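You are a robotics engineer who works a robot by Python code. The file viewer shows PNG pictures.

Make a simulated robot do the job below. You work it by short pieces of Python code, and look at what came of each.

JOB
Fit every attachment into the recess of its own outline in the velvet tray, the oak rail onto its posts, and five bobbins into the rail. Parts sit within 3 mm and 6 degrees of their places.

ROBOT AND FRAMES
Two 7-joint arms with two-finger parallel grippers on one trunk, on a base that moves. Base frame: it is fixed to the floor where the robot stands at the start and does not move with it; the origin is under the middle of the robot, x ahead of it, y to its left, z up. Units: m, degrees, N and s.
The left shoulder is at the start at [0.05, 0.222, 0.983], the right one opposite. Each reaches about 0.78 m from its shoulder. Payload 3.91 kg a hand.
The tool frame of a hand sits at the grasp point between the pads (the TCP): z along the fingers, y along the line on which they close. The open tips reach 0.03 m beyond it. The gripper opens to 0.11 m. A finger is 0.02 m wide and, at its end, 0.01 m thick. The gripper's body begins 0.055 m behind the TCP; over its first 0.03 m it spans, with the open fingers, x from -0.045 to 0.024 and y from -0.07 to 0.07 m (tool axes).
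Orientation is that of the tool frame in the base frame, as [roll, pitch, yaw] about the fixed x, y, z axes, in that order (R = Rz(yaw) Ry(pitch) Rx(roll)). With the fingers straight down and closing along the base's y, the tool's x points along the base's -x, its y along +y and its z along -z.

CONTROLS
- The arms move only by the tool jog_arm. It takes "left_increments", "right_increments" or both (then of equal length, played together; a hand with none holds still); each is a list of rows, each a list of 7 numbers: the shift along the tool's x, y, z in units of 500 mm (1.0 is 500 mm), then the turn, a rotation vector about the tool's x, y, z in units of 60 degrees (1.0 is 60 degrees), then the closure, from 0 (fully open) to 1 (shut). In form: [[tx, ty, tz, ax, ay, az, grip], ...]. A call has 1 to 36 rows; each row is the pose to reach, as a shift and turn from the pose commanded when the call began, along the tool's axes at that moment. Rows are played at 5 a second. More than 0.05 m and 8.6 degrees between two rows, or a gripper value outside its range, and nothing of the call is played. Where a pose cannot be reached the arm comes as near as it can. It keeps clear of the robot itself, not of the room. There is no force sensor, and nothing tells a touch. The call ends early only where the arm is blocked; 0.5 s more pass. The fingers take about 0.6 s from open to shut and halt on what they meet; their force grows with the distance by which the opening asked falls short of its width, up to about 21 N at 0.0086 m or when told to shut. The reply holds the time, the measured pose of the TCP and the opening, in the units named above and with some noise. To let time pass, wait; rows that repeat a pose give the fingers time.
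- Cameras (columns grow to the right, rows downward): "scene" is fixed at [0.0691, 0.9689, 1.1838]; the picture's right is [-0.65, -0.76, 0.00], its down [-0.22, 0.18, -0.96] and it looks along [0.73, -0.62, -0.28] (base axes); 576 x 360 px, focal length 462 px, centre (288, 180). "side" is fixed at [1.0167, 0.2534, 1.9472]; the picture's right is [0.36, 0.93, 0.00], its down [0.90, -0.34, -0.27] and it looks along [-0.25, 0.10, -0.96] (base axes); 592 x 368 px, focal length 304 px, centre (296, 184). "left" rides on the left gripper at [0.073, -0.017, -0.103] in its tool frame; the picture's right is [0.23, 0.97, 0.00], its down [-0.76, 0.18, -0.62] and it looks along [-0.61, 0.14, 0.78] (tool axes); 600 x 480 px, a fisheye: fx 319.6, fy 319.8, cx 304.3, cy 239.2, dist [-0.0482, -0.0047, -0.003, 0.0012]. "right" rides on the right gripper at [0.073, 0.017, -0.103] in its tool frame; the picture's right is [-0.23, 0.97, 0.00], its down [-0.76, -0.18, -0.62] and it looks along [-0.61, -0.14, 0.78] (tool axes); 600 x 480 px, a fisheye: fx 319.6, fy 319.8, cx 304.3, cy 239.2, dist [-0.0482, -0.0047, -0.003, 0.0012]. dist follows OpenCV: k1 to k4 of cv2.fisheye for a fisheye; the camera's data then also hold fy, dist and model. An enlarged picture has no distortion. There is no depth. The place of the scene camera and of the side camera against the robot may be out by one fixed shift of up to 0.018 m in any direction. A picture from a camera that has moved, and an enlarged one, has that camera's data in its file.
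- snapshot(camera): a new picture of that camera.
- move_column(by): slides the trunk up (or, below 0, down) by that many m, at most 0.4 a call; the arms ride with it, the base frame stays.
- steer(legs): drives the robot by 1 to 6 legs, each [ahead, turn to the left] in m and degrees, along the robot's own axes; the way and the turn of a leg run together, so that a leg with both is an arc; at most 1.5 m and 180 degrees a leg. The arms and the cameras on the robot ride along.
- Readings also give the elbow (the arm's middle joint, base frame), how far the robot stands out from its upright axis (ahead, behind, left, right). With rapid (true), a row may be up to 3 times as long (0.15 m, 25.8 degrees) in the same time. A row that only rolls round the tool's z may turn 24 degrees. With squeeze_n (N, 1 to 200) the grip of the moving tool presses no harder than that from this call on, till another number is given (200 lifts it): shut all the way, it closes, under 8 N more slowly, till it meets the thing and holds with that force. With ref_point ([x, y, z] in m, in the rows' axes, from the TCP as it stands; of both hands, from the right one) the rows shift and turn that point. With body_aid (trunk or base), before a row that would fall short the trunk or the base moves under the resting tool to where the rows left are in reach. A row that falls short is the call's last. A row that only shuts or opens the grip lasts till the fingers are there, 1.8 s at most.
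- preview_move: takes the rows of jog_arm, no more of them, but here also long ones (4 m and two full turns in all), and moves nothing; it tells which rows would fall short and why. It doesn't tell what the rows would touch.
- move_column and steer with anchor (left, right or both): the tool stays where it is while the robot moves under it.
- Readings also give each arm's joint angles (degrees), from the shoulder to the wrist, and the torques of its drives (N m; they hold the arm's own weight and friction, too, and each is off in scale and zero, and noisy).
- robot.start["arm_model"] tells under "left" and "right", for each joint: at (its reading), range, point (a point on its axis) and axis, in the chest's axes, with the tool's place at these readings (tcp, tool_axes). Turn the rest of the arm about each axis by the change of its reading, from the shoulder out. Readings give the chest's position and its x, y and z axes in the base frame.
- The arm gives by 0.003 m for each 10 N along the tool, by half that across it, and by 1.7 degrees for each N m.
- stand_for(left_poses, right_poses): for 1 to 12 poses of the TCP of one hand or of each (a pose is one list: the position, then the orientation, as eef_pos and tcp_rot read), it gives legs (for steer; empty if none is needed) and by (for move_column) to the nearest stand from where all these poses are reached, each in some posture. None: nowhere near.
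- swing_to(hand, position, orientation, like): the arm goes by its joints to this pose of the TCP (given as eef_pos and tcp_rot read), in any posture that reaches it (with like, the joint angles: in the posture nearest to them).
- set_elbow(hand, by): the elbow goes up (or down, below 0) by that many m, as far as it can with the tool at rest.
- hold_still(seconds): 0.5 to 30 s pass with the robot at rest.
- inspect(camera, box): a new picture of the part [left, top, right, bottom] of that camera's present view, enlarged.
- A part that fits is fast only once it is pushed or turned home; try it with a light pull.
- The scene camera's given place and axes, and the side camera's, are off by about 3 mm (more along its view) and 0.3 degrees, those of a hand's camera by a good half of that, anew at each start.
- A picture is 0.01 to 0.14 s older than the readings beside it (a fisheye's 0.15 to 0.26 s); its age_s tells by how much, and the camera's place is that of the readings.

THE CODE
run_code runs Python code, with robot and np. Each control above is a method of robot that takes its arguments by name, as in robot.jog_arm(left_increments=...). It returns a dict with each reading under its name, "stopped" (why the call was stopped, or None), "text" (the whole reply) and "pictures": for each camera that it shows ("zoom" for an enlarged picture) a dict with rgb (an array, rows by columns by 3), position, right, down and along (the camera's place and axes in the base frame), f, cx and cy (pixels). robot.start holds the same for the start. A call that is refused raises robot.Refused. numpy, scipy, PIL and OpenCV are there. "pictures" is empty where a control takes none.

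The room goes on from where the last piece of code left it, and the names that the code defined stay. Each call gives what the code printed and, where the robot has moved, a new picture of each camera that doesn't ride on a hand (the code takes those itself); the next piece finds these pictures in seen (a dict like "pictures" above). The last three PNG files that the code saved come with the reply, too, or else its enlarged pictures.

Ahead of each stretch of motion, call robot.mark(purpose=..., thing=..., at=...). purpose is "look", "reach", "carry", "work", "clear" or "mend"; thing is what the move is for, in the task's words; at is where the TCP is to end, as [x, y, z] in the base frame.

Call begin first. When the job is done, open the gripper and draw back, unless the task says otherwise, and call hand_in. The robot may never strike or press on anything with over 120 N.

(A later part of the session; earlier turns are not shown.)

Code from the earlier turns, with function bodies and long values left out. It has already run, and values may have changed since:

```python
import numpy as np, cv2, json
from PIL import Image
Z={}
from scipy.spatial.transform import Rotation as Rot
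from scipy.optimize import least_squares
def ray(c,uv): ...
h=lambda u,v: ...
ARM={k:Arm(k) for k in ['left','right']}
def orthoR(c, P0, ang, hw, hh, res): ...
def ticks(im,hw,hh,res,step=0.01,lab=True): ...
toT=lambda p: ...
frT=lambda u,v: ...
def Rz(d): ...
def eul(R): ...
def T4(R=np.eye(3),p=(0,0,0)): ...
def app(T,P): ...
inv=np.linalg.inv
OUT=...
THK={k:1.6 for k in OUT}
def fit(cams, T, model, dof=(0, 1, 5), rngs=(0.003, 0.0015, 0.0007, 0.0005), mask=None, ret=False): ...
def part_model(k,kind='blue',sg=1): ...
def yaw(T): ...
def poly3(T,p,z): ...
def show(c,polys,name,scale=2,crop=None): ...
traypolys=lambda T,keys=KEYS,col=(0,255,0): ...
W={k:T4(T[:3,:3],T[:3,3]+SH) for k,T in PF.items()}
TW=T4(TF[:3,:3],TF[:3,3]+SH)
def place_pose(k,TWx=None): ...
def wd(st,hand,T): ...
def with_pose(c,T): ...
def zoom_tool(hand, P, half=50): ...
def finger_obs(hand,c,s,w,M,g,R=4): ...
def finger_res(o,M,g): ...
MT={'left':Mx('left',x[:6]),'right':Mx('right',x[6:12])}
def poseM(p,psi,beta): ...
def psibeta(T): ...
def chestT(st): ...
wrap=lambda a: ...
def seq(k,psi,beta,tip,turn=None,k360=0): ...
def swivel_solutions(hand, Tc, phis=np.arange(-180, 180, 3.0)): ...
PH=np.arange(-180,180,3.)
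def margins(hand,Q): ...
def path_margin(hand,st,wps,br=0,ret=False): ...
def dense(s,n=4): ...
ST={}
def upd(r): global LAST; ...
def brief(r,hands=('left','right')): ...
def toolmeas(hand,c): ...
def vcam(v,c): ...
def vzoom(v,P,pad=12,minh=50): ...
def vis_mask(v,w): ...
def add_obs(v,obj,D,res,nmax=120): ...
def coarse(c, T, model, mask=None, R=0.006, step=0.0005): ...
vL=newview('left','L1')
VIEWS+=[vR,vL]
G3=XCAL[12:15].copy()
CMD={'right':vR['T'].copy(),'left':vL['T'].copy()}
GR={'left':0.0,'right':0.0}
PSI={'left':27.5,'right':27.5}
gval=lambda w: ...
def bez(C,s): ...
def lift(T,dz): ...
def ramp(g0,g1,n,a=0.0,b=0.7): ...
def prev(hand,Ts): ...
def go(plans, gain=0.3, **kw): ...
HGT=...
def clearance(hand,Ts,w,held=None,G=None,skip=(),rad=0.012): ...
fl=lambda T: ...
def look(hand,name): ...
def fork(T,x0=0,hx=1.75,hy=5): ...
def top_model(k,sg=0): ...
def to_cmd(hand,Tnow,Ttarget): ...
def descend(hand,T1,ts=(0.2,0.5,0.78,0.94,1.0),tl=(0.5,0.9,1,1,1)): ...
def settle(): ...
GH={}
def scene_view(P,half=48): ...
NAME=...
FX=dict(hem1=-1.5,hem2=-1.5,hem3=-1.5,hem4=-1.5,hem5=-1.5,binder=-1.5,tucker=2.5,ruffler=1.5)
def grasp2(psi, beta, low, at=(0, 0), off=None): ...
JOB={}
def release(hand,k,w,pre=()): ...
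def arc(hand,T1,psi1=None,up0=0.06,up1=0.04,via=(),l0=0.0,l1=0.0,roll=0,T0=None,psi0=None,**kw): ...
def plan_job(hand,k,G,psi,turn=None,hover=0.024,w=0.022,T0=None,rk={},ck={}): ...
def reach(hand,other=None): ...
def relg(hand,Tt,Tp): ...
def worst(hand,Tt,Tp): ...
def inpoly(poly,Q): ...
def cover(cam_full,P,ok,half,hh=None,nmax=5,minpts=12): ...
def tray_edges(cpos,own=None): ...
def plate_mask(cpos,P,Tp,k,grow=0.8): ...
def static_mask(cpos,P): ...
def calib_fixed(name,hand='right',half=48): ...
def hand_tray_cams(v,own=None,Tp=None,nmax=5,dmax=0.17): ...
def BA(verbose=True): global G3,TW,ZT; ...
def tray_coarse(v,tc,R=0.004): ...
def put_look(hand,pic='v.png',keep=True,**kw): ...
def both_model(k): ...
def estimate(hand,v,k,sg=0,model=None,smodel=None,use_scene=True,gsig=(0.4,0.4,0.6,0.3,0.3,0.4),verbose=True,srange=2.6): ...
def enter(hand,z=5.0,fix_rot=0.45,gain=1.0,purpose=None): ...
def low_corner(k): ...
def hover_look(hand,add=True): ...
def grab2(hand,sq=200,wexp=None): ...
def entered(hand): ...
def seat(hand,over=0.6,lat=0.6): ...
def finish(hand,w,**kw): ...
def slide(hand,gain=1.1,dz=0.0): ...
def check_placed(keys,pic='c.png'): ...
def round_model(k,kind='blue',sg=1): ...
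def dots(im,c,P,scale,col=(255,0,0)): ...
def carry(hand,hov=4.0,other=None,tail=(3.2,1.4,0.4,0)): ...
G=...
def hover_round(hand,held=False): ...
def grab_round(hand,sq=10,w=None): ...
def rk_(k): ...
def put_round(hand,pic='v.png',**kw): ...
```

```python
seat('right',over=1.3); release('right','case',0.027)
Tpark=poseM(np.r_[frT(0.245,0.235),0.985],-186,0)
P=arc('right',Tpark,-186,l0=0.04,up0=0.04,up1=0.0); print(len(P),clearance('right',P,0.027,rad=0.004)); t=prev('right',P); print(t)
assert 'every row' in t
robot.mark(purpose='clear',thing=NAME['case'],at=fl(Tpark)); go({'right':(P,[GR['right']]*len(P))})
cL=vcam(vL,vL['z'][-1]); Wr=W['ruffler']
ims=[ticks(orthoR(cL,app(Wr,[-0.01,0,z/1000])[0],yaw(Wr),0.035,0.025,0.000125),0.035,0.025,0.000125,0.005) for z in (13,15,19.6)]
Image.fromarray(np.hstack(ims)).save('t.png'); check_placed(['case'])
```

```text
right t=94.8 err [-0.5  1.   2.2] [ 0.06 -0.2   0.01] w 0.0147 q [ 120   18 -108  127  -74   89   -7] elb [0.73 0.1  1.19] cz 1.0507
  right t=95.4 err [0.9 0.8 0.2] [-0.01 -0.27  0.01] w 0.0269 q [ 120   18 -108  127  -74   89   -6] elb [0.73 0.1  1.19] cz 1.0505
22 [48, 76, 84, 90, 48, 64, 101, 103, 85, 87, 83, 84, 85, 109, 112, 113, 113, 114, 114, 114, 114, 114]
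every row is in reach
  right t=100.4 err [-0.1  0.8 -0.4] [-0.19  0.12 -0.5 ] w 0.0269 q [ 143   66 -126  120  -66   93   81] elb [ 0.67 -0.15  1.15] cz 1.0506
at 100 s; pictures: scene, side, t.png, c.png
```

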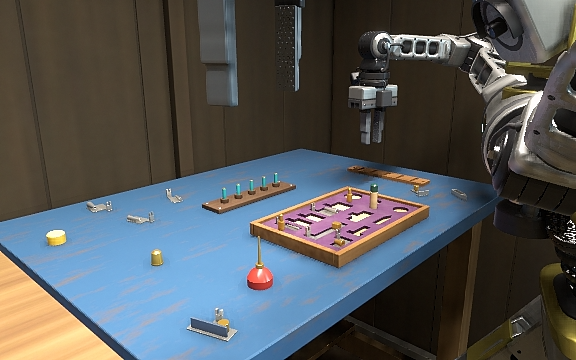

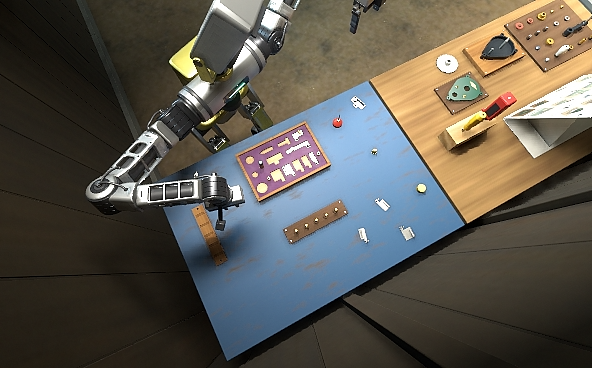

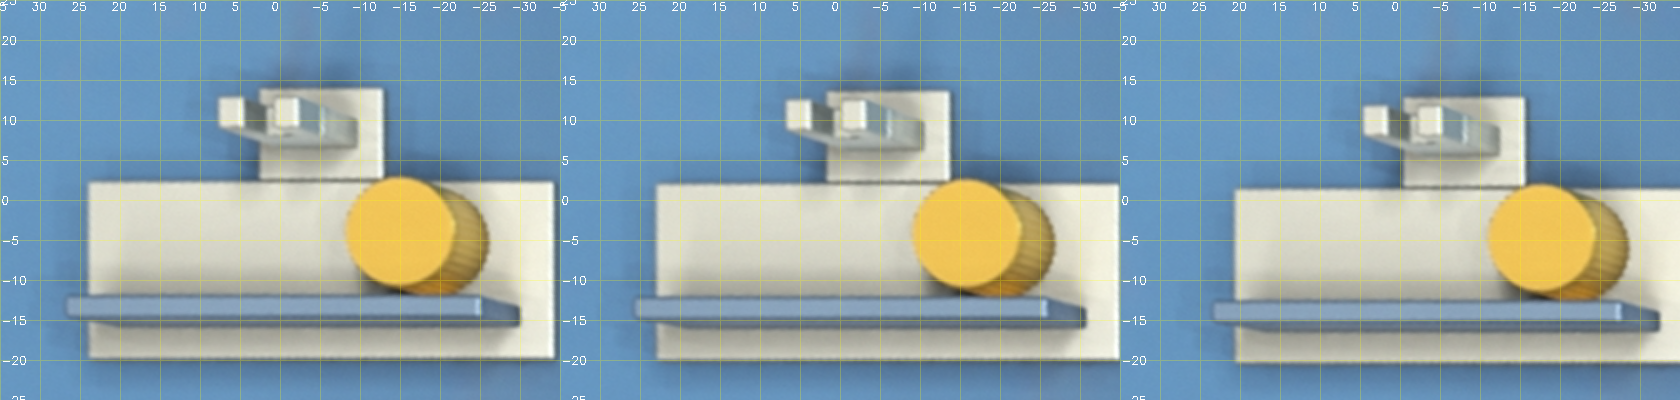

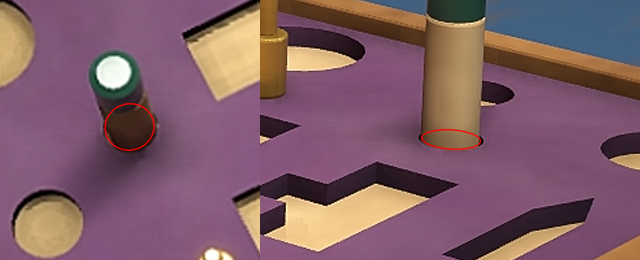

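```python
print(LAST['stands out'],LAST['chest position'],LAST['robot x, y, heading'])
FX['ruffler']=0.0
def stand_now():
    x,y,hd=LAST['robot x, y, heading']; u,v_=toT((x,y)); return (u,v_,hd-6.9,LAST['chest position'][2])
G=grasp2(90,0,10,(0,4.5)); A=W['ruffler']@G; B=place_pose('ruffler')@G; H=lift(A,0.024)
for nm,T in (('hover',H),('put',B)):
    Q,E=swivel_solutions('left',inv(chestT(stand_now()))@T); m=margins('left',Q)
    for ph in (-30,-15,0,15,30,45,60,75,90):
        i=int(np.where(PH==ph)[0][0]); print(nm,ph,Q[i,1].round(0),round(m[i,1]),app(chestT(stand_now()),E[i])[0].round(2))
```

```text
[0.424, 0.293, 0.528, 0.558] [0.3228, 0.2201, 1.0506] [0.3279, 0.2189, 27.5]
hover -30 [ 141.  -13.  145.  109. -139.  -50.  -54.] 2 [0.47 0.48 1.27]
hover -15 [ 147.   -2.  155.  109. -158.  -43.  -40.] -8 [0.43 0.52 1.29]
hover 0 [ 151.    9.  164.  109. -180.  -41.  -22.] -17 [0.39 0.56 1.3 ]
hover 15 [154.  21. 172. 109. 158. -43.  -3.] -25 [0.34 0.6  1.29]
hover 30 [ 155.   33. -179.  109.  139.  -50.   11.] -32 [0.31 0.64 1.27]
hover 45 [ 153.   45. -169.  109.  125.  -59.   22.] -22 [0.28 0.68 1.23]
hover 60 [ 147.   56. -156.  109.  113.  -70.   28.] -9 [0.25 0.7  1.19]
hover 75 [ 133.   66. -134.  109.  104.  -81.   32.] 13 [0.24 0.72 1.13]
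hover 90 [103.  72. -97. 109.  95. -94.  34.] 21 [0.24 0.74 1.07]
put -30 [ 170.  -43. -152.  105. -139.  -50.   82.] -20 [0.42 0.28 1.26]
put -15 [ 162.  -32. -147.  105. -158.  -44.   96.] -9 [0.43 0.33 1.28]
put 0 [ 154.  -23. -141.  105. -180.  -41.  114.] -16 [0.44 0.39 1.29]
put 15 [ 146.  -14. -134.  105.  158.  -44.  131.] 6 [0.46 0.44 1.28]
put 30 [ 137.   -7. -126.  105.  139.  -50.  145.] 16 [0.48 0.49 1.26]
put 45 [ 127.   -1. -118.  105.  125.  -59.  155.] 17 [0.49 0.53 1.22]
put 60 [ 116.    4. -108.  105.  113.  -69.  162.] 10 [0.51 0.57 1.18]
put 75 [105.   7. -97. 105. 103. -81. 166.] 6 [0.52 0.59 1.12]
put 90 [ 93.   7. -87. 105.  94. -93. 167.] 5 [0.53 0.59 1.07]
at 100 s; pictures: none, as the robot has not moved
```

```python
G=grasp2(-90,0,10,(0,4.5)); A=W['ruffler']@G; S1=lift(A,0.14)
Cn=chestT(stand_now()); Q,E=swivel_solutions('left',inv(Cn)@S1); m=margins('left',Q)
for ph in (60,66,72,78,84): i=int(np.where(PH==ph)[0][0]); print(ph,Q[i,1].round(0),round(m[i,1]))
i=int(np.where(PH==72)[0][0]); q1=Q[i,1]; q0=np.array(LAST['left_joint angles'])
for t in np.linspace(0,1,9):
    p,R,Ps,_=ARM['left'].fk(q0+(q1-q0)*t,True); print(round(t,2),'tcp',app(Cn,p)[0].round(3),'z axis',(Cn[:3,:3]@R[:,2]).round(2),'elbow',app(Cn,Ps[3])[0].round(2))
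```

```text
60 [ 161.   50. -155.  101.  127.  -83. -158.] -8
66 [ 157.   54. -148.  101.  123.  -87. -156.] -1
72 [ 152.   58. -141.  101.  119.  -91. -153.] 6
78 [ 146.   61. -131.  101.  115.  -95. -151.] 16
84 [ 138.   64. -120.  101.  112. -100. -149.] 15
0.0 tcp [0.389 0.734 1.166] z axis [ 0.  0. -1.] elbow [0.15 0.64 1.23]
0.12 tcp [0.351 0.764 1.12 ] z axis [ 0.13 -0.12 -0.98] elbow [0.11 0.65 1.18]
0.25 tcp [0.351 0.775 1.066] z axis [ 0.24 -0.25 -0.94] elbow [0.09 0.67 1.12]
0.38 tcp [0.384 0.769 1.019] z axis [ 0.28 -0.37 -0.88] elbow [0.11 0.69 1.08]
0.5 tcp [0.434 0.747 0.992] z axis [ 0.26 -0.44 -0.86] elbow [0.14 0.71 1.06]
0.62 tcp [0.483 0.719 0.983] z axis [ 0.2  -0.45 -0.87] elbow [0.18 0.72 1.06]
0.75 tcp [0.518 0.695 0.986] z axis [ 0.12 -0.37 -0.92] elbow [0.22 0.73 1.09]
0.88 tcp [0.534 0.688 0.998] z axis [ 0.05 -0.21 -0.98] elbow [0.24 0.72 1.14]
1.0 tcp [0.526 0.705 1.019] z axis [-0.  0. -1.] elbow [0.24 0.7  1.19]
at 100 s; pictures: none, as the robot has not moved
```

```python
robot.mark(purpose='reach',thing=NAME['ruffler'],at=fl(A))
r=upd(robot.swing_to(hand='left',position=fl(S1),orientation=eul(S1[:3,:3]),like=[142,62,-126,101,113,-97,-150])); brief(r,['left'])
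CMD['left']=S1.copy(); PSI['left']=-155.6; print('err',((ST['left'][:3,3]-S1[:3,3])*1000).round(1))
plan_job('left','ruffler',G,-155.6,w=0.015,rk=dict(l0=0,up0=0,l1=0.005,up1=0.02),ck=dict(l0=0.03,up0=0.12,up1=0.06))
```

```text
t 105.5 stopped None base [0.3279, 0.2189, 27.5] chest z 1.0515
  left [0.5272 0.7053 1.02  ] psi,beta [-155.6   -0.1] w 0.1099 q [137.2, 63.1, -119.5, 100.7, 112.2, -99.6, -148.8] elbow [0.2397, 0.7226, 1.1535]
err [0.8 0.3 0.8]
reach 6 [117, 91, 60, 34, 18, 12]
carry 15 [13, 47, 77, 93, 26, 31, 109, 74, 71, 65, 56, 41, 51, 29, 22] at put [22]
every row is in reach
at 106 s; pictures: scene, side
```

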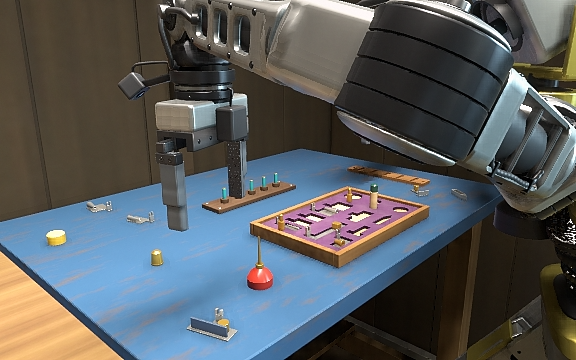

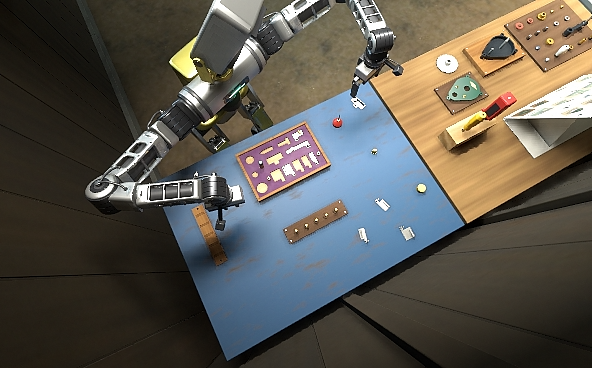

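```python
plan_job('left','ruffler',G,-155.6,w=0.015,rk=dict(l0=0,up0=0,l1=0.005,up1=0.02),ck=dict(l0=0.06,up0=0.10,up1=0.07))
J=JOB['left']; P=J['P1']; go({'left':(P,ramp(0,gval(0.015),len(P),0,0.5))}); settle()
hover_look('left'); v=J['v']
cf=zoom_tool('left',[0,0,0.015],62)
for s in (-1,1):
    for o in finger_obs('left',cf,s,v['w'],MT['left'],G3,R=9):
        rr=least_squares(lambda d:finger_res(dict(o,w=v['w']+2*d[0]/1000),MT['left'],G3),[0.],loss='soft_l1'); print(s,o['i'],len(o['t']),rr.x.round(2),np.median(np.abs(rr.fun)).round(2))
a=show(with_pose(cf,MT['left']),[(np.array([[0.0098,s*(v['w']/2+0.0006),-0.02],[0.0098,s*(v['w']/2+0.0006),0.03],[-0.0098,s*(v['w']/2+0.0006),0.03],[-0.0098,s*(v['w']/2+0.0006),-0.02]]),(255,255,0)) for s in (-1,1)],None,0.9)
Image.fromarray(np.hstack([J['im'],a])).save('g.png')
```

```text
reach 6 [117, 91, 60, 34, 18, 12]
carry 16 [13, 46, 83, 104, 111, 42, 88, 95, 83, 78, 71, 60, 43, 50, 29, 22] at put [22]
every row is in reach
  left t=107.0 err [ 0.6  0.2 -0.4] [ 0.18  0.08 -0.04] w 0.0148 q [ 124   68 -123  109  101  -85 -146] elb [0.24 0.74 1.11] cz 1.0514
 silhouette [-0.41  0.19  0.  ] n=130 inl=95% med=0.05mm
 top [-0.23  0.03  0.  ] n=135 inl=69% med=0.03mm
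-1 0 25 [-0.09] 2.46
-1 1 10 [0.21] 0.78
-1 2 14 [0.27] 4.44
1 0 20 [-0.31] 3.4
1 1 17 [0.4] 0.43
1 2 25 [0.33] 0.15
at 108 s; pictures: scene, side, g.png
```

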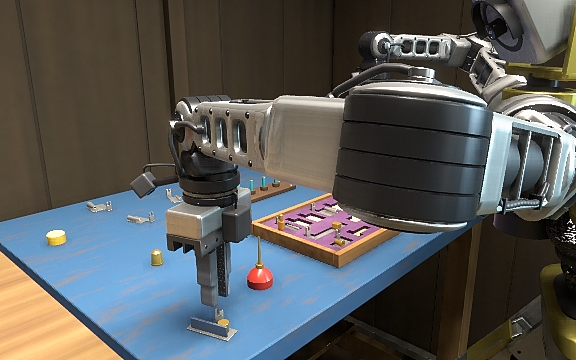

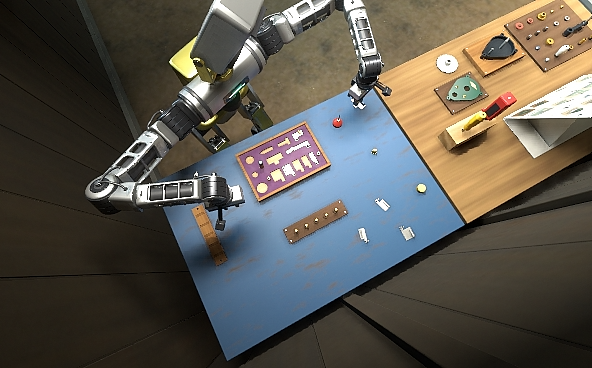

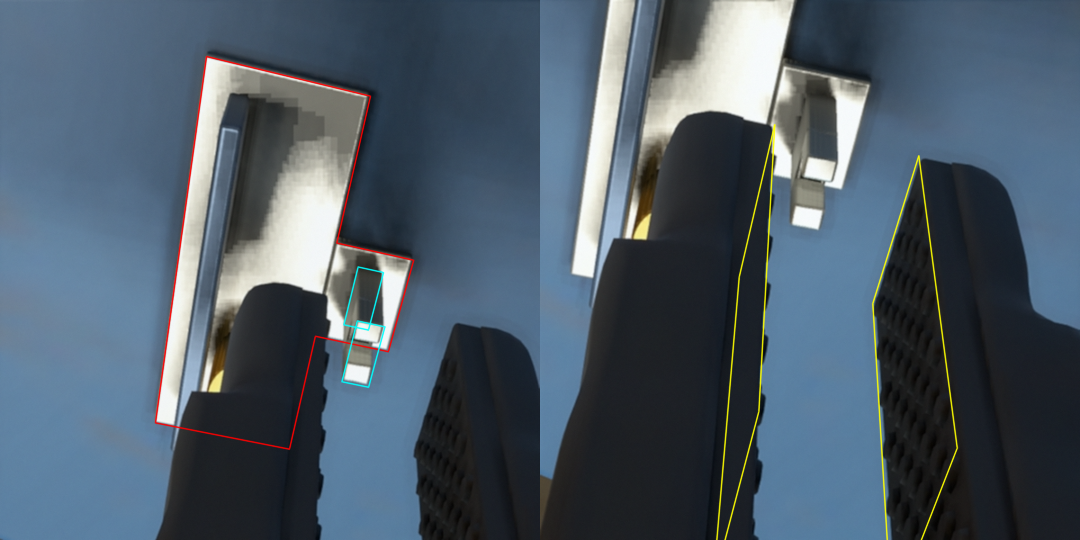

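```python
grab2('left',14,0.0038); print('corner',low_corner('ruffler')); carry('left'); put_look('left',keep=False)
```

```text
move [ -0.4   0.2 -23.6] 0.21
  left t=109.9 err [ 0.   0.3 -1. ] [ 0.09  0.04 -0.04] w 0.0036 q [ 121   69 -123  110   98  -82 -146] elb [0.24 0.74 1.1 ] cz 1.0514
in hand vs plan [0.29 0.17 0.73] [-0.04 -0.09  0.12] n=103 inl=97% med=0.02mm w 0.0036
corner 9.27
  left t=114.5 err [ 0.8  0.9 -0.2] [ 0.09 -0.28  0.06] w 0.0036 q [ 128   -1 -117  104  126  -60  -26] elb [0.49 0.53 1.22] cz 1.049
 vs reading [-1.2 -0.2 -0.1] [-0.21  0.09 -0.05] slip [-0.17  0.4   0.55 -0.09 -0.09 -0.08] ray 0.6 tray:148/172 tray:124/130 tray:67/125 tray:97/98 tray:72/73 tray:13/14 hand:102/107 scene:129/252
 rel (array([-0.24,  1.27,  9.8 ]), array([ 0.06, -0.52, -0.04])) corners (array([-0.27,  1.26,  9.5 ]), array([-0.22,  1.29,  9.86])) torq [9.73, 3.62, 4.71, -3.17]
at 115 s; pictures: scene, side, g.png, v.png
```

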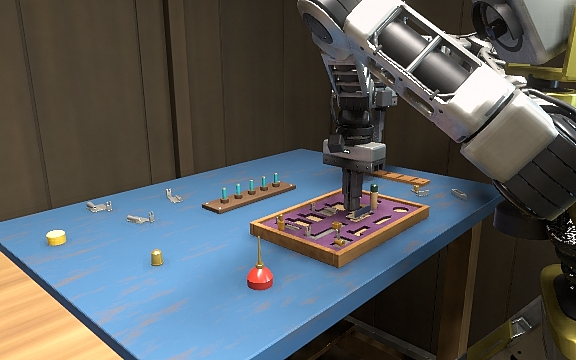

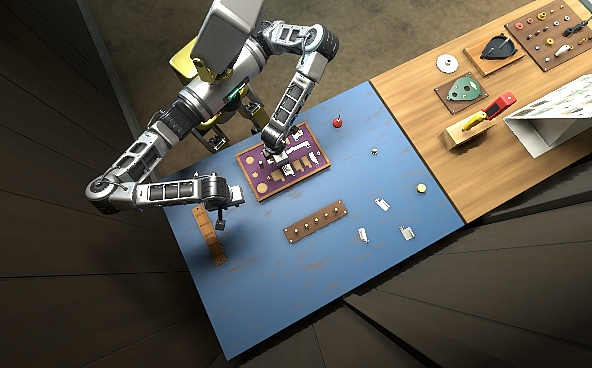

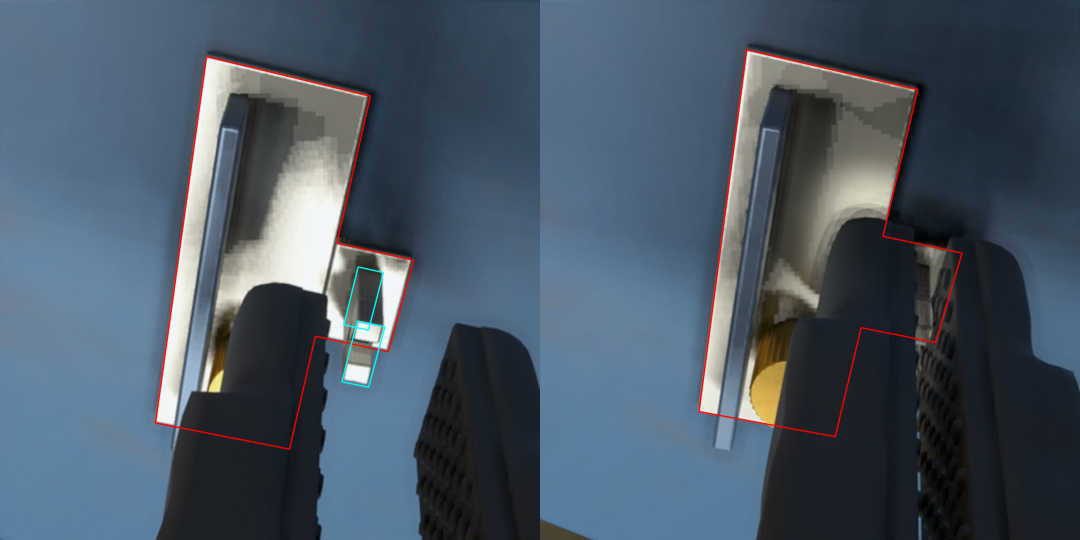

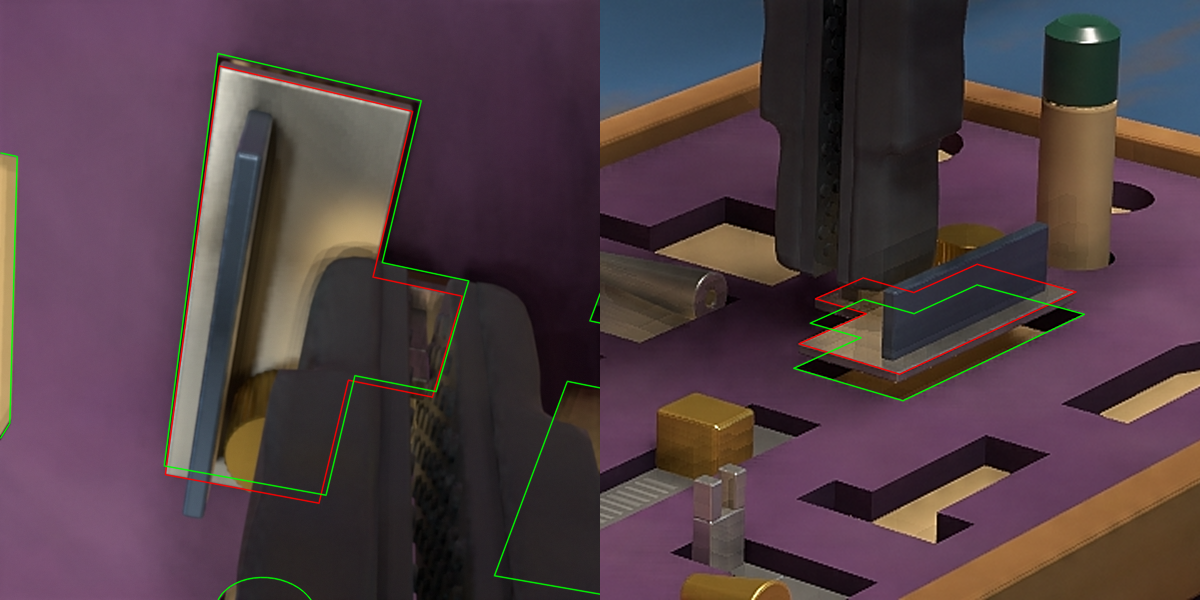

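```python
VIEWS.append(JOB['left']['vp'])
def finish(hand,w,look_=None,**kw):
    k=JOB[hand]['k']; lk=look_ or (lambda:put_look(hand,keep=False,srange=1.0,**kw)); enter(hand); lk()
    if not entered(hand):
        lo,hi=worst(hand,TW,JOB[hand]['Tp'])
        if max(np.abs(lo[:2]).max(),np.abs(hi[:2]).max())<2.2 and hi[2]<7: slide(hand,0.85,-0.3); lk()
    if entered(hand): seat(hand); release(hand,k,w); return True
    print('NOT ENTERED'); return False
finish('left',0.011)
```

```text
move [ 0.39 -1.24 -4.72] [0. 0. 0.]
  left t=116.1 err [0.1 0.4 0.1] [ 0.08 -0.18  0.06] w 0.0036 q [ 128   -1 -117  103  126  -60  -26] elb [0.49 0.53 1.22] cz 1.049
 vs reading [-0.7 -0.2 -0.6] [-0.22  0.15 -0.08] slip [ 0.06 -0.04  0.12 -0.13 -0.12 -0.04] ray 0.6 tray:152/174 tray:116/122 tray:102/109 tray:92/93 tray:71/73 tray:15/15 hand:94/106 scene:105/161
 rel (array([ 0.3 , -0.45,  5.12]), array([-0.01, -0.63, -0.05])) corners (array([ 0.27, -0.46,  4.8 ]), array([ 0.32, -0.43,  5.19])) torq [9.57, 3.27, 4.68, -3.11]
  left t=117.4 err [-0.9  0.5  0.5] [ 0.08 -0.18  0.06] w 0.0036 q [ 127   -1 -118  104  125  -59  -25] elb [0.49 0.53 1.22] cz 1.0491
  left t=118.0 err [ 0.2  1.4 -0.4] [ 0.08 -0.18  0.06] w 0.0104 q [ 127   -1 -118  104  125  -59  -25] elb [0.49 0.53 1.22] cz 1.049
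at 118 s; pictures: scene, side, v.png
```

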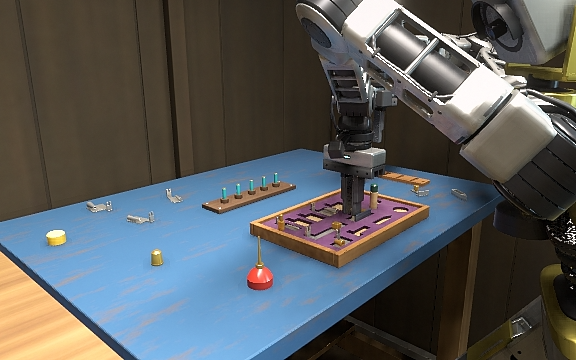

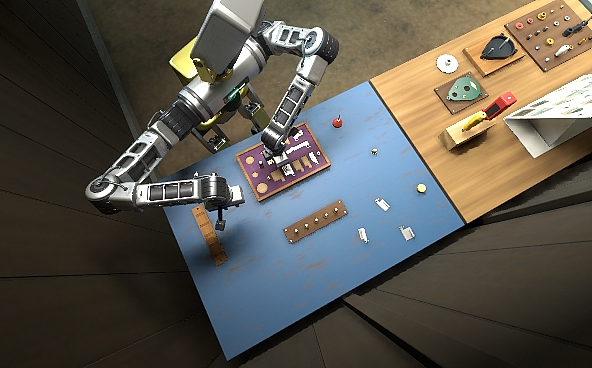

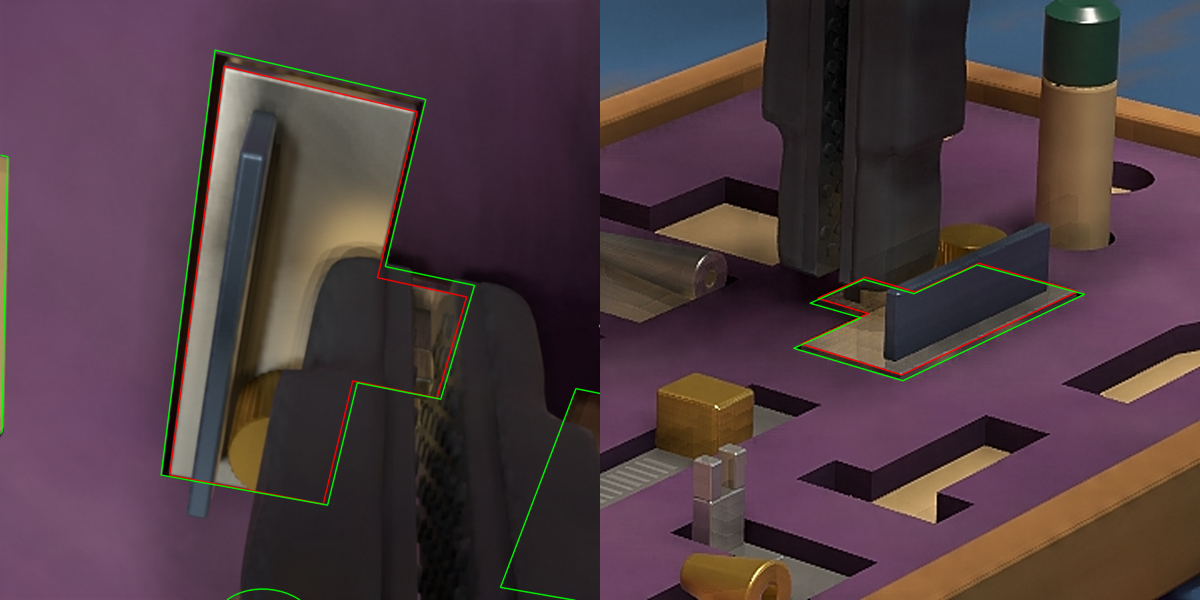

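```python
Tmid=poseM(np.r_[frT(0.28,0.68),0.975],-135,0)
P=arc('left',Tmid,-135,l0=0.03,up0=0.07,up1=0.0); print(len(P),clearance('left',P,0.011,rad=0.006)); t=prev('left',P); print(t); assert 'every row' in t
G=grasp2(0,0,10,(FX['hem3'],0)); robot.mark(purpose='reach',thing=NAME['hem3'],at=fl(W['hem3']@G))
go({'left':(P,ramp(GR['left'],gval(0.022),len(P),0.3,0.7))})
r=upd(robot.set_elbow(hand='right',by=0.08)); brief(r); print(r['stands out'])
def elbow_v(th):
    x,y,hd=LAST['robot x, y, heading']; e=np.array(LAST['right_elbow'][:2])-[x,y]; return toT(np.array([x,y])+Rz(th+6.9-hd)[:2,:2]@e)
print([elbow_v(t).round(3) for t in (20,0,-8,-16)])
check_placed(['ruffler'])
```

```text
11 [0, 31, 52, 96, 102, 70, 80, 106, 105, 104, 104]
every row is in reach
  left t=120.8 err [-0.7 -0.4 -2.3] [-0.14  0.   -0.1 ] w 0.0216 q [ 115   19 -112   67  117  -88 -119] elb [0.46 0.63 1.17] cz 1.0498
t 121.8 stopped None base [0.3279, 0.2189, 27.5] chest z 1.0498
  left [0.7454 0.5694 0.9728] psi,beta [-135.     0.1] w 0.0216 q [115.3, 18.6, -112.1, 66.9, 117.4, -87.8, -119.2] elbow [0.4649, 0.6328, 1.166]
  right [0.7657 0.1244 0.9843] psi,beta [173.6   0.1] w 0.0269 q [159.2, 58.5, -146.5, 119.4, -60.0, 83.5, 76.1] elbow [0.6509, -0.1397, 1.1993]
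[0.627, 0.293, 0.373, 0.544]
[array([ 0.096, -0.016]), array([-0.057, -0.085]), array([-0.123, -0.098]), array([-0.19, -0.1 ])]
at 122 s; pictures: scene, side, c.png
```

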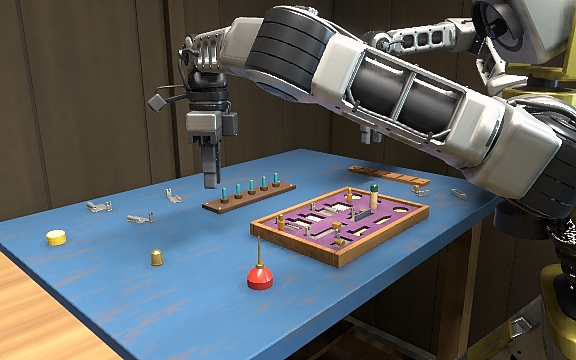

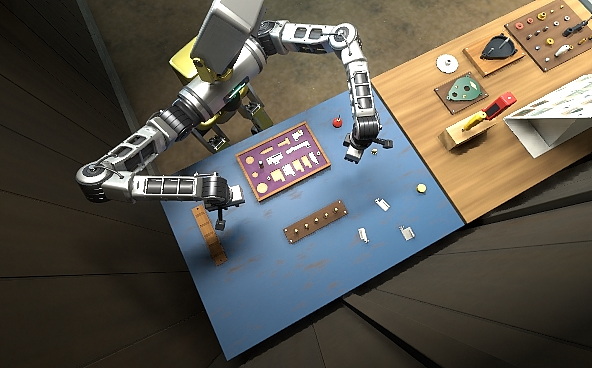

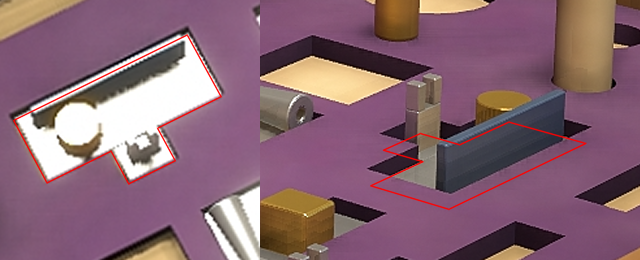

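```python
def plane(c,a,b):
    d=ray(c,[h(*a),h(*b)]); n=np.cross(d[0],d[1]); n/=np.linalg.norm(n); return n,n@c['position']
n1,d1=plane(Z['R_legs'],(447,403),(741,972)); n2,d2=plane(Z['L_legs'],(652,722),(803,1110))
for x in (0.2,0.5):
    yz=np.linalg.solve(np.array([n1[1:],n2[1:]]),[d1-n1[0]*x,d2-n2[0]*x]); print(toT((x,yz[0])).round(3),yz[1].round(3))
SBn=(-0.178,0.382,-17,1.05)
for k,psi,b,t in [('hem3',0,0,164),('hem5',180,26,-176.5),('hem5',180,29,-176.5),('wax',-135,-22,90),('wax',-135,-18,90),('thimble',-45,0,0),('hem2',0,20,16)]:
    s=seq(k,psi,b,10,t); print(k,b,[round(float(wd(SBn,'left',poseM(*w))),3) for w in s],round(path_margin('left',SBn,dense(s),1)))
```

```text
[-0.379 -0.222] 0.121
[-0.078 -0.227] 0.111
hem3 0 [0.531, 0.528, 0.534, 0.304, 0.294] 16
hem5 26 [0.568, 0.566, 0.57, 0.411, 0.407] 26
hem5 29 [0.558, 0.557, 0.56, 0.42, 0.416] 24
wax -22 [0.549, 0.547, 0.551, 0.356, 0.349] 15
wax -18 [0.563, 0.561, 0.565, 0.343, 0.335] 14
thimble 0 [0.413, 0.409, 0.416, 0.325, 0.316] 3
hem2 20 [0.555, 0.553, 0.557, 0.226, 0.216] -1
at 122 s; pictures: none, as the robot has not moved
```

```python
r=upd(robot.steer(legs=[[0,-36]],anchor='left')); brief(r); print(r['stands out'],stand_now())
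for hnd in ('left','right'):
    c=robot.snapshot(camera=hnd)['pictures'][hnd]; CMD[hnd]=toolmeas(hnd,c); PSI[hnd]+=wrap(psibeta(CMD[hnd])[0]-PSI[hnd])
BA()
G=grasp2(0,0,10,(FX['hem3'],0)); plan_job('left','hem3',G,-157.4,w=0.022,rk=dict(l0=0,up0=0,up1=0.05))
```

```text
t 127.5 stopped None base [0.3242, 0.2207, -8.1] chest z 1.0517
  left [0.7432 0.572  0.9741] psi,beta [-134.4    0.1] w 0.0216 q [138.8, 79.1, -122.8, 106.1, 102.4, -102.6, -100.6] elbow [0.4988, 0.7111, 1.1001]
  right [ 0.6263 -0.1146  0.9854] psi,beta [138.3   0.1] w 0.0269 q [158.4, 59.7, -145.4, 119.6, -60.8, 84.1, 76.4] elbow [0.3798, -0.2685, 1.1947]
[0.426, 0.293, 0.574, 0.547] (np.float64(-0.1809513868788463), np.float64(0.3842217141008849), -15.0, 1.0517)
mount L [-0.37 -2.01  1.74  0.07  0.06 -0.01] R [ 0.78  0.83 -1.37  0.1  -0.07  0.11] g [ 0.72 -0.09 -0.17]
tray [0.6433 0.3469 0.8593] 6.76 ZT 0.8399 velvet over table 19.41 worst [('R1', 'ruffler', 0.24), ('side', 'ruffler', 0.22), ('side', 'guide', 0.21)]
   R_hem4_put [-0.43  0.46 -0.57] [-0.09 -0.01 -0.02]
   R_binder [0.83 0.36 0.42] [-0.01  0.02  0.  ]
   R_binder_put [ 0.03 -0.19  0.1 ] [-0.03  0.03 -0.01]
   R_case_put [-0.57  0.86 -0.09] [0.01 0.   0.03]
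   L_ruffler [ 0.4  -0.28  0.11] [-0.02 -0.    0.02]
   L_ruffler_put [-0.68 -0.69  0.02] [-0.21  0.07 -0.01]
reach 8 [102, 98, 92, 84, 72, 35, 18, 12]
carry 24 [13, 28, 40, 49, 56, 62, 66, 70, 73, 75, 77, 78, 78, 78, 52, 42, 40, 38, 53, 65, 60, 53, 32, 24] at put [22]
every row is in reach
at 127 s; pictures: scene, side
```

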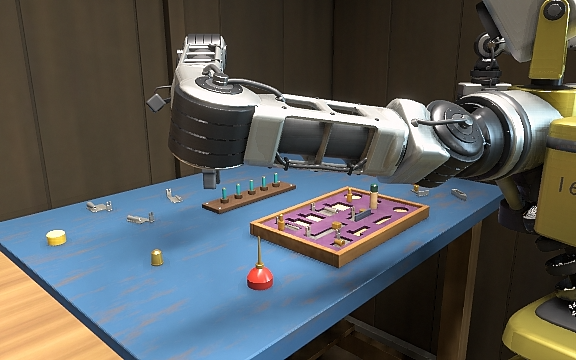

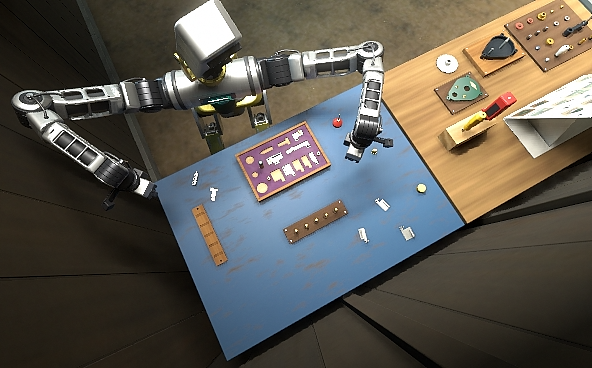

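```python
reach('left'); hover_look('left'); grab2('left',14,0.0096); print('corner',low_corner('hem3')); carry('left'); put_look('left',keep=False)
```

```text
left t=129.5 err [ 0.5  1.7 -1.3] [-0.32 -0.02 -0.17] w 0.0216 q [ 108   52 -118   54  107  -86 -152] elb [0.62 0.63 1.1 ] cz 1.0527
 silhouette [1.38 0.3  0.  ] n=141 inl=94% med=0.08mm
 top [1.31 0.12 0.  ] n=137 inl=52% med=0.28mm
Traceback (most recent call last):
  File "code84", line 2, in <module>
    reach('left'); hover_look('left'); grab2('left',14,0.0096); print('corner',low_corner('hem3')); carry('left'); put_look('left',keep=False)
                   ~~~~~~~~~~^^^^^^^^
  File "code65", line 9, in hover_look
    assert np.linalg.norm(T2[:3,3]-T[:3,3])<0.0008 and np.mean(np.abs(res)<0.3)>0.55 and len(res)>30,'hover fit doubtful'
           ^^^^^^^^^^^^^^^^^^^^^^^^^^^^^^^^^^^^^^^^^^^^^^^^^^^^^^^^^^^^^^^^^^^^^^^^^^^^^^^^^^^^^^^^^
AssertionError: hover fit doubtful
at 130 s; pictures: scene, side, g.png
```

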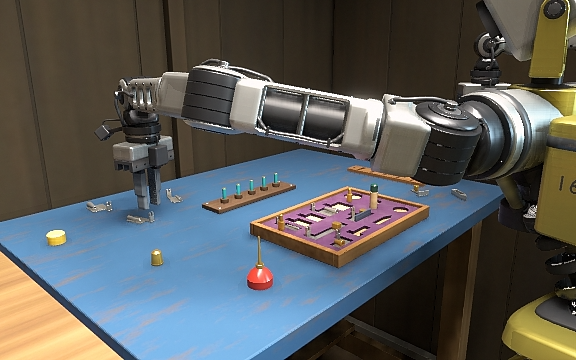

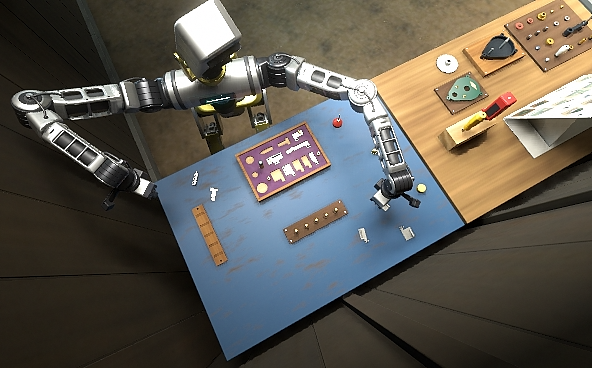

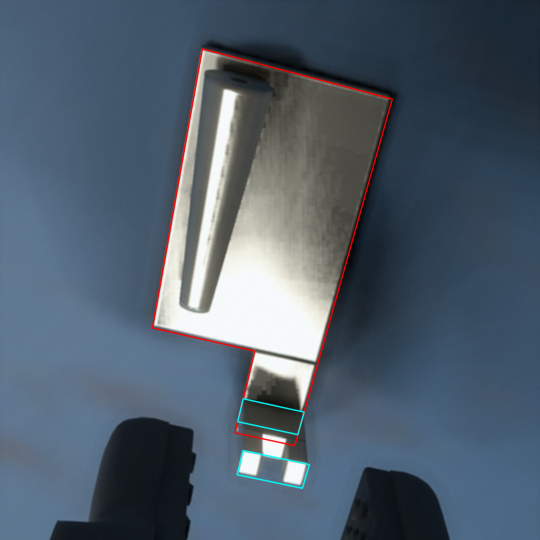

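```python
def hover_look(hand,add=True):
    J=JOB[hand]; k=J['k']; v=look(hand,hand[0].upper()+'_'+k); mk=vis_mask(v,v['w'])
    c=vcam(v,vzoom(v,np.vstack([poly3(W[k],OUT[k],0),poly3(W[k],OUT[k],min(20,HGT[k]))]),pad=8))
    T=coarse(c,W[k],part_model(k),mk,0.004); T,info=fit(c,T,part_model(k),dof=(0,1),rngs=(0.001,0.0007),mask=mk); print(' silhouette',((T[:3,3]-W[k][:3,3])*1000).round(2),info)
    T2,info,D,res=fit(c,T,top_model(k),dof=(0,1),rngs=(0.0006,0.0005),mask=mk,ret=True); print(' top',((T2[:3,3]-W[k][:3,3])*1000).round(2),info); add_obs(v,k,D,res,60)
    J.update(v=v,T=T2,c=c); pol=[(poly3(T2,OUT[k],THK[k]),(255,0,0))]+(fork(T2,FX[k],2) if k in FX else [])
    J['im']=show(c,pol,None,0.9); Image.fromarray(J['im']).save('g.png')
    assert np.linalg.norm(T2[:3,3]-T[:3,3])<0.0008 and np.mean(np.abs(res)<0.55)>0.6 and len(res)>30,'hover fit doubtful'
    if add: VIEWS.append(v)
grab2('left',14,0.0096); print('corner',low_corner('hem3')); carry('left'); put_look('left',keep=False)
```

```text
move [  0.4  -1.9 -22.9] 0.3
  left t=131.9 err [-0.6  1.  -1.5] [-0.28 -0.11 -0.07] w 0.0098 q [ 106   53 -117   55  106  -84 -151] elb [0.62 0.63 1.1 ] cz 1.0527
in hand vs plan [-1.62 -0.17  0.54] [-0.26  0.03  0.23] n=101 inl=72% med=0.17mm w 0.0097
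corner 9.45
  left t=138.3 err [-0.   0.7 -0.7] [ 0.07 -0.27 -0.23] w 0.0097 q [ 126   59 -122  124  104  -80   74] elb [0.58 0.66 1.14] cz 1.0503
 vs reading [-0.6 -0.3 -0.6] [ 0.01  0.01 -0.13] slip [ 0.39  0.12 -0.69  0.04 -0.11  0.22] ray 0.6 tray:150/188 tray:162/188 tray:73/94 tray:44/44 hand:111/124 scene:163/217
 rel (array([1.22, 0.24, 8.24]), array([ 0.01, -0.31,  0.14])) corners (array([1.2 , 0.12, 7.97]), array([1.27, 0.25, 8.26])) torq [8.4, -3.33, 5.62, -1.4]
at 139 s; pictures: scene, side, g.png, v.png
```

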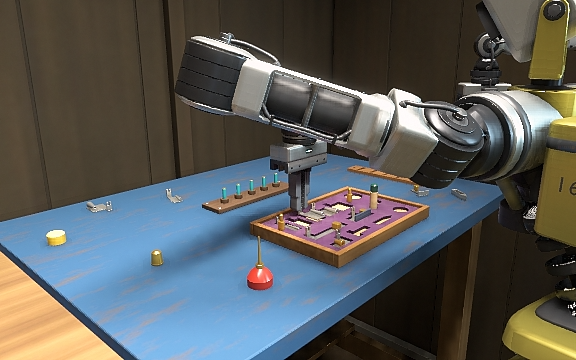

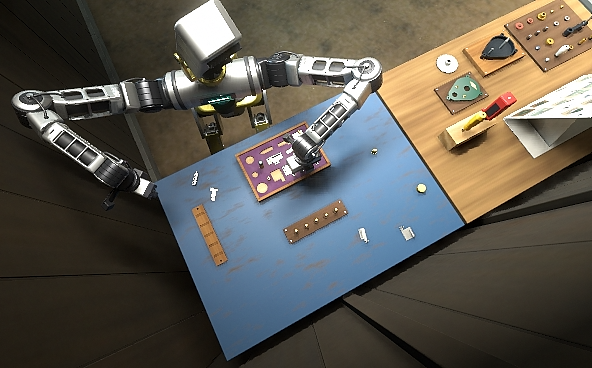

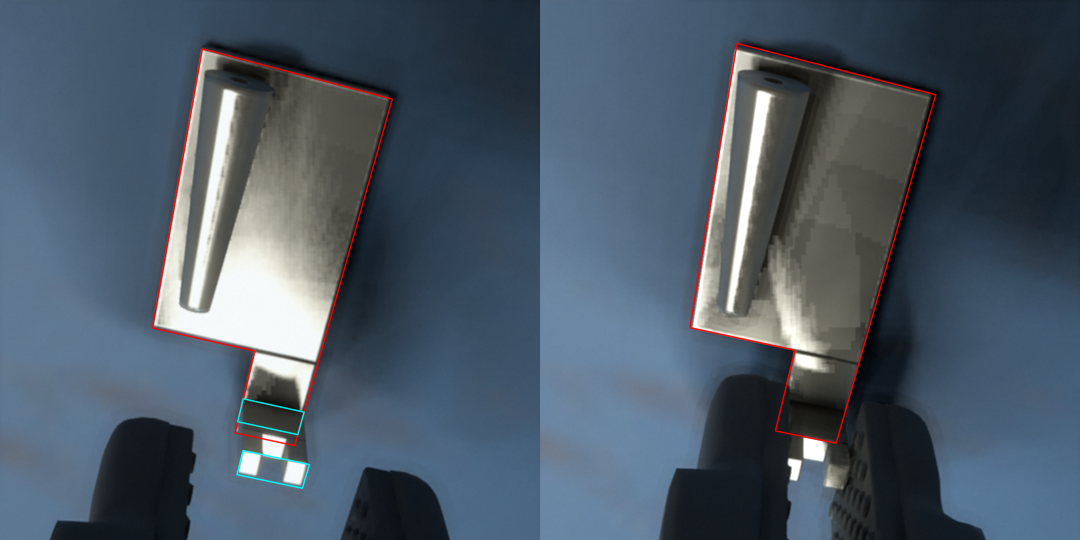

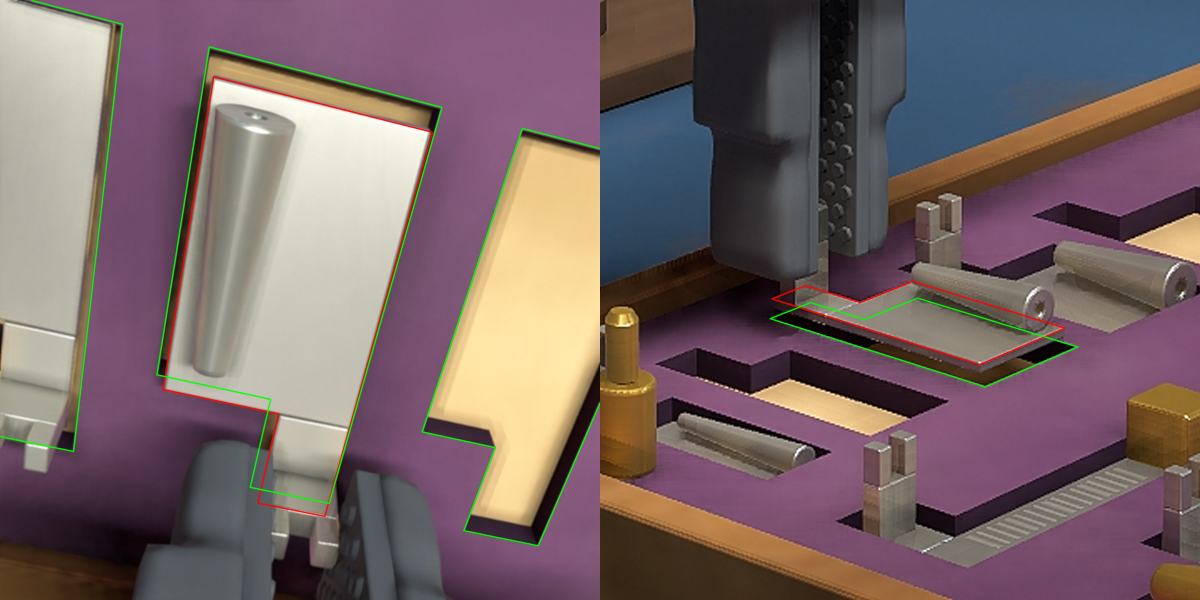

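```python
VIEWS.append(JOB['left']['vp'])
if finish('left',0.016):
    G=grasp2(180,28,10,(FX['hem5'],0),off=4); plan_job('left','hem5',G,3.4,turn=-176.5,w=0.022)
```

```text
move [-1.2  -0.34 -3.14] [0. 0. 0.]
  left t=139.8 err [ 0.6 -0.2 -0.5] [ 0.07 -0.27 -0.23] w 0.0097 q [ 125   59 -123  125  104  -79   74] elb [0.58 0.66 1.14] cz 1.0503
 vs reading [-0.8  0.1  0.1] [ 0.02  0.01 -0.06] slip [-0.02  0.13  0.01  0.12 -0.03  0.23] ray 0.8 tray:139/176 tray:162/186 tray:70/94 tray:47/47 tray:12/13 hand:115/124 scene:103/156
 rel (array([-0.12,  0.21,  5.89]), array([ 0.12, -0.37,  0.37])) corners (array([-0.15, -0.1 ,  5.52]), array([0.02, 0.23, 5.92])) torq [8.07, -3.04, 5.42, -1.44]
slide [ 0.0553 -0.0553] -0.3
  left t=140.8 err [ 0.2  0.9 -0.6] [ 0.07 -0.27 -0.23] w 0.0097 q [ 125   59 -123  125  103  -79   74] elb [0.58 0.66 1.14] cz 1.0503
 vs reading [-0.6 -0.6 -0. ] [ 0.02 -0.06 -0.09] slip [-0.01  0.1  -0.04  0.23  0.1   0.18] ray 0.8 tray:140/176 tray:160/183 tray:72/94 tray:47/47 tray:12/13 tray:12/12 hand:112/124 scene:105/141
 rel (array([-0.11,  0.19,  4.78]), array([ 0.24, -0.27,  0.31])) corners (array([-0.14, -0.07,  4.46]), array([0.  , 0.21, 4.81])) torq [7.91, -3.36, 5.6, -1.44]
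  left t=142.4 err [ 0.2  1.8 -0.1] [ 0.07 -0.27 -0.23] w 0.0098 q [ 125   59 -123  125  103  -78   74] elb [0.58 0.66 1.14] cz 1.0503
  left t=142.9 err [ 0.3  1.6 -0.2] [ 0.07 -0.27 -0.23] w 0.0155 q [ 125   59 -123  125  103  -78   74] elb [0.58 0.66 1.14] cz 1.0503
reach 14 [2, 31, 51, 82, 84, 85, 85, 83, 80, 75, 67, 44, 19, 11]
carry 26 [13, 27, 38, 47, 54, 59, 64, 47, 50, 73, 75, 77, 36, 78, 78, 78, 77, 50, 48, 46, 43, 49, 44, 37, 16, 8] at put [-2]
every row is in reach
at 143 s; pictures: scene, side, v.png
```

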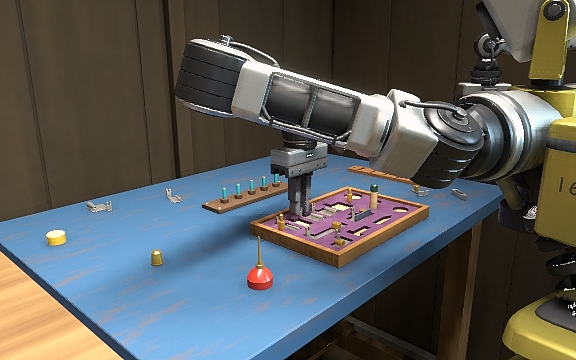

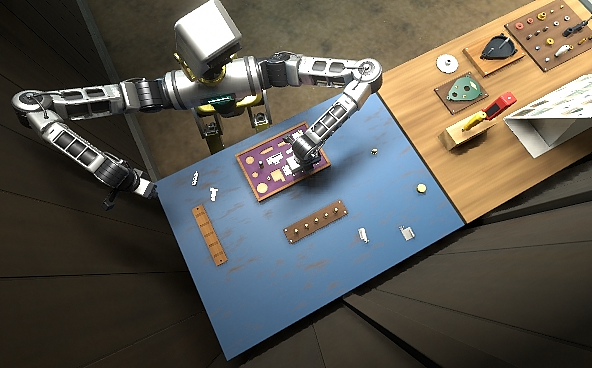

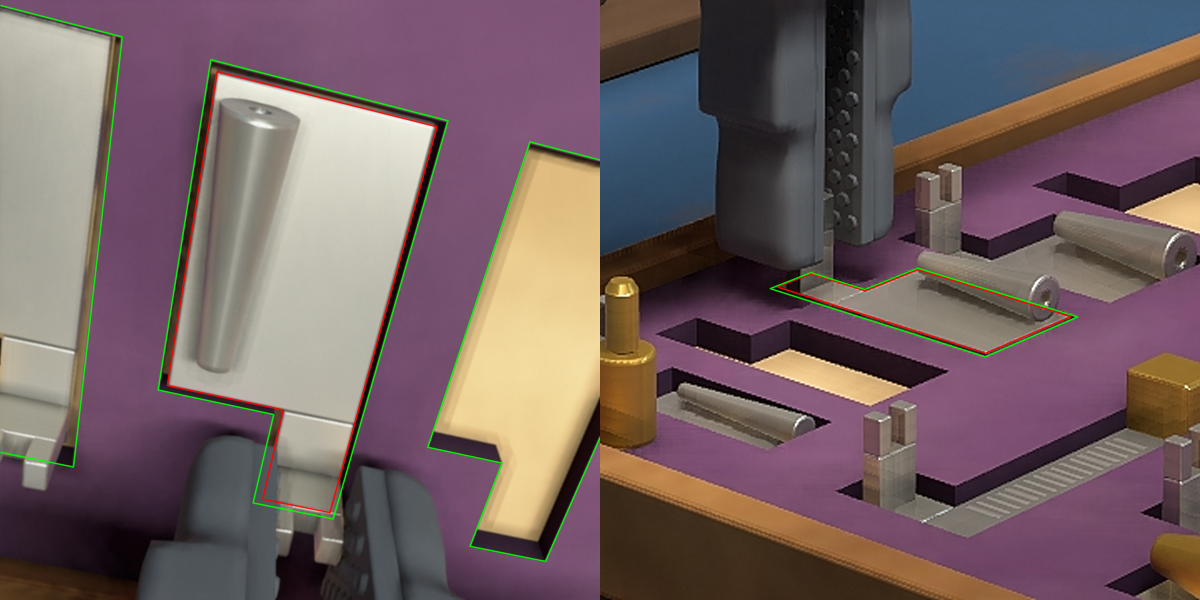

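```python
def entered(hand):
    lo,hi=worst(hand,TW,JOB[hand]['Tp']); m=max(np.abs(lo[:2]).max(),np.abs(hi[:2]).max()); return (hi[2]<5.65 and m<1.15) or (hi[2]<6.3 and m<0.5)
reach('left'); check_placed(['hem3']); hover_look('left'); grab2('left',14,0.0096); print('corner',low_corner('hem5')); carry('left'); put_look('left',keep=False)
```

```text
left t=146.1 err [ 2.2  1.1 -0.4] [ 0.08  0.2  -0.12] w 0.0217 q [  99   45 -111   31  108  -60   -4] elb [0.66 0.6  1.08] cz 1.05
 silhouette [1.68 0.82 0.  ] n=138 inl=80% med=0.05mm
 top [1.97 0.77 0.  ] n=136 inl=88% med=0.08mm
move [ -0.3   0.1 -24.6] 0.22
  left t=148.5 err [ 1.5 -0.2  0.2] [ 0.08  0.2  -0.12] w 0.0096 q [  96   45 -110   32  107  -58   -4] elb [0.65 0.6  1.06] cz 1.05
in hand vs plan [ 0.12 -0.09  1.18] [ 0.05  0.16 -0.59] n=40 inl=88% med=0.02mm w 0.0095
corner 8.82
  left t=155.1 err [-0.1  0.6 -1.2] [0.05 0.06 0.05] w 0.0095 q [  99   41  -99   96  123  -96 -110] elb [0.66 0.58 1.08] cz 1.0506
 vs reading [-0.1  0.2 -0.4] [-0.05 -0.06  0.01] slip [-0.15  0.17  0.18  0.04 -0.41  0.24] ray 0.2 tray:268/365 tray:201/212 tray:68/94 tray:10/24 hand:35/47 scene:146/256
 rel (array([0.16, 0.52, 9.08]), array([-0.04, -0.28,  0.3 ])) corners (array([0.13, 0.27, 8.83]), array([0.32, 0.54, 9.09])) torq [11.42, -0.69, 6.39, -0.61]
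at 156 s; pictures: scene, side, c.png, g.png, v.png
```

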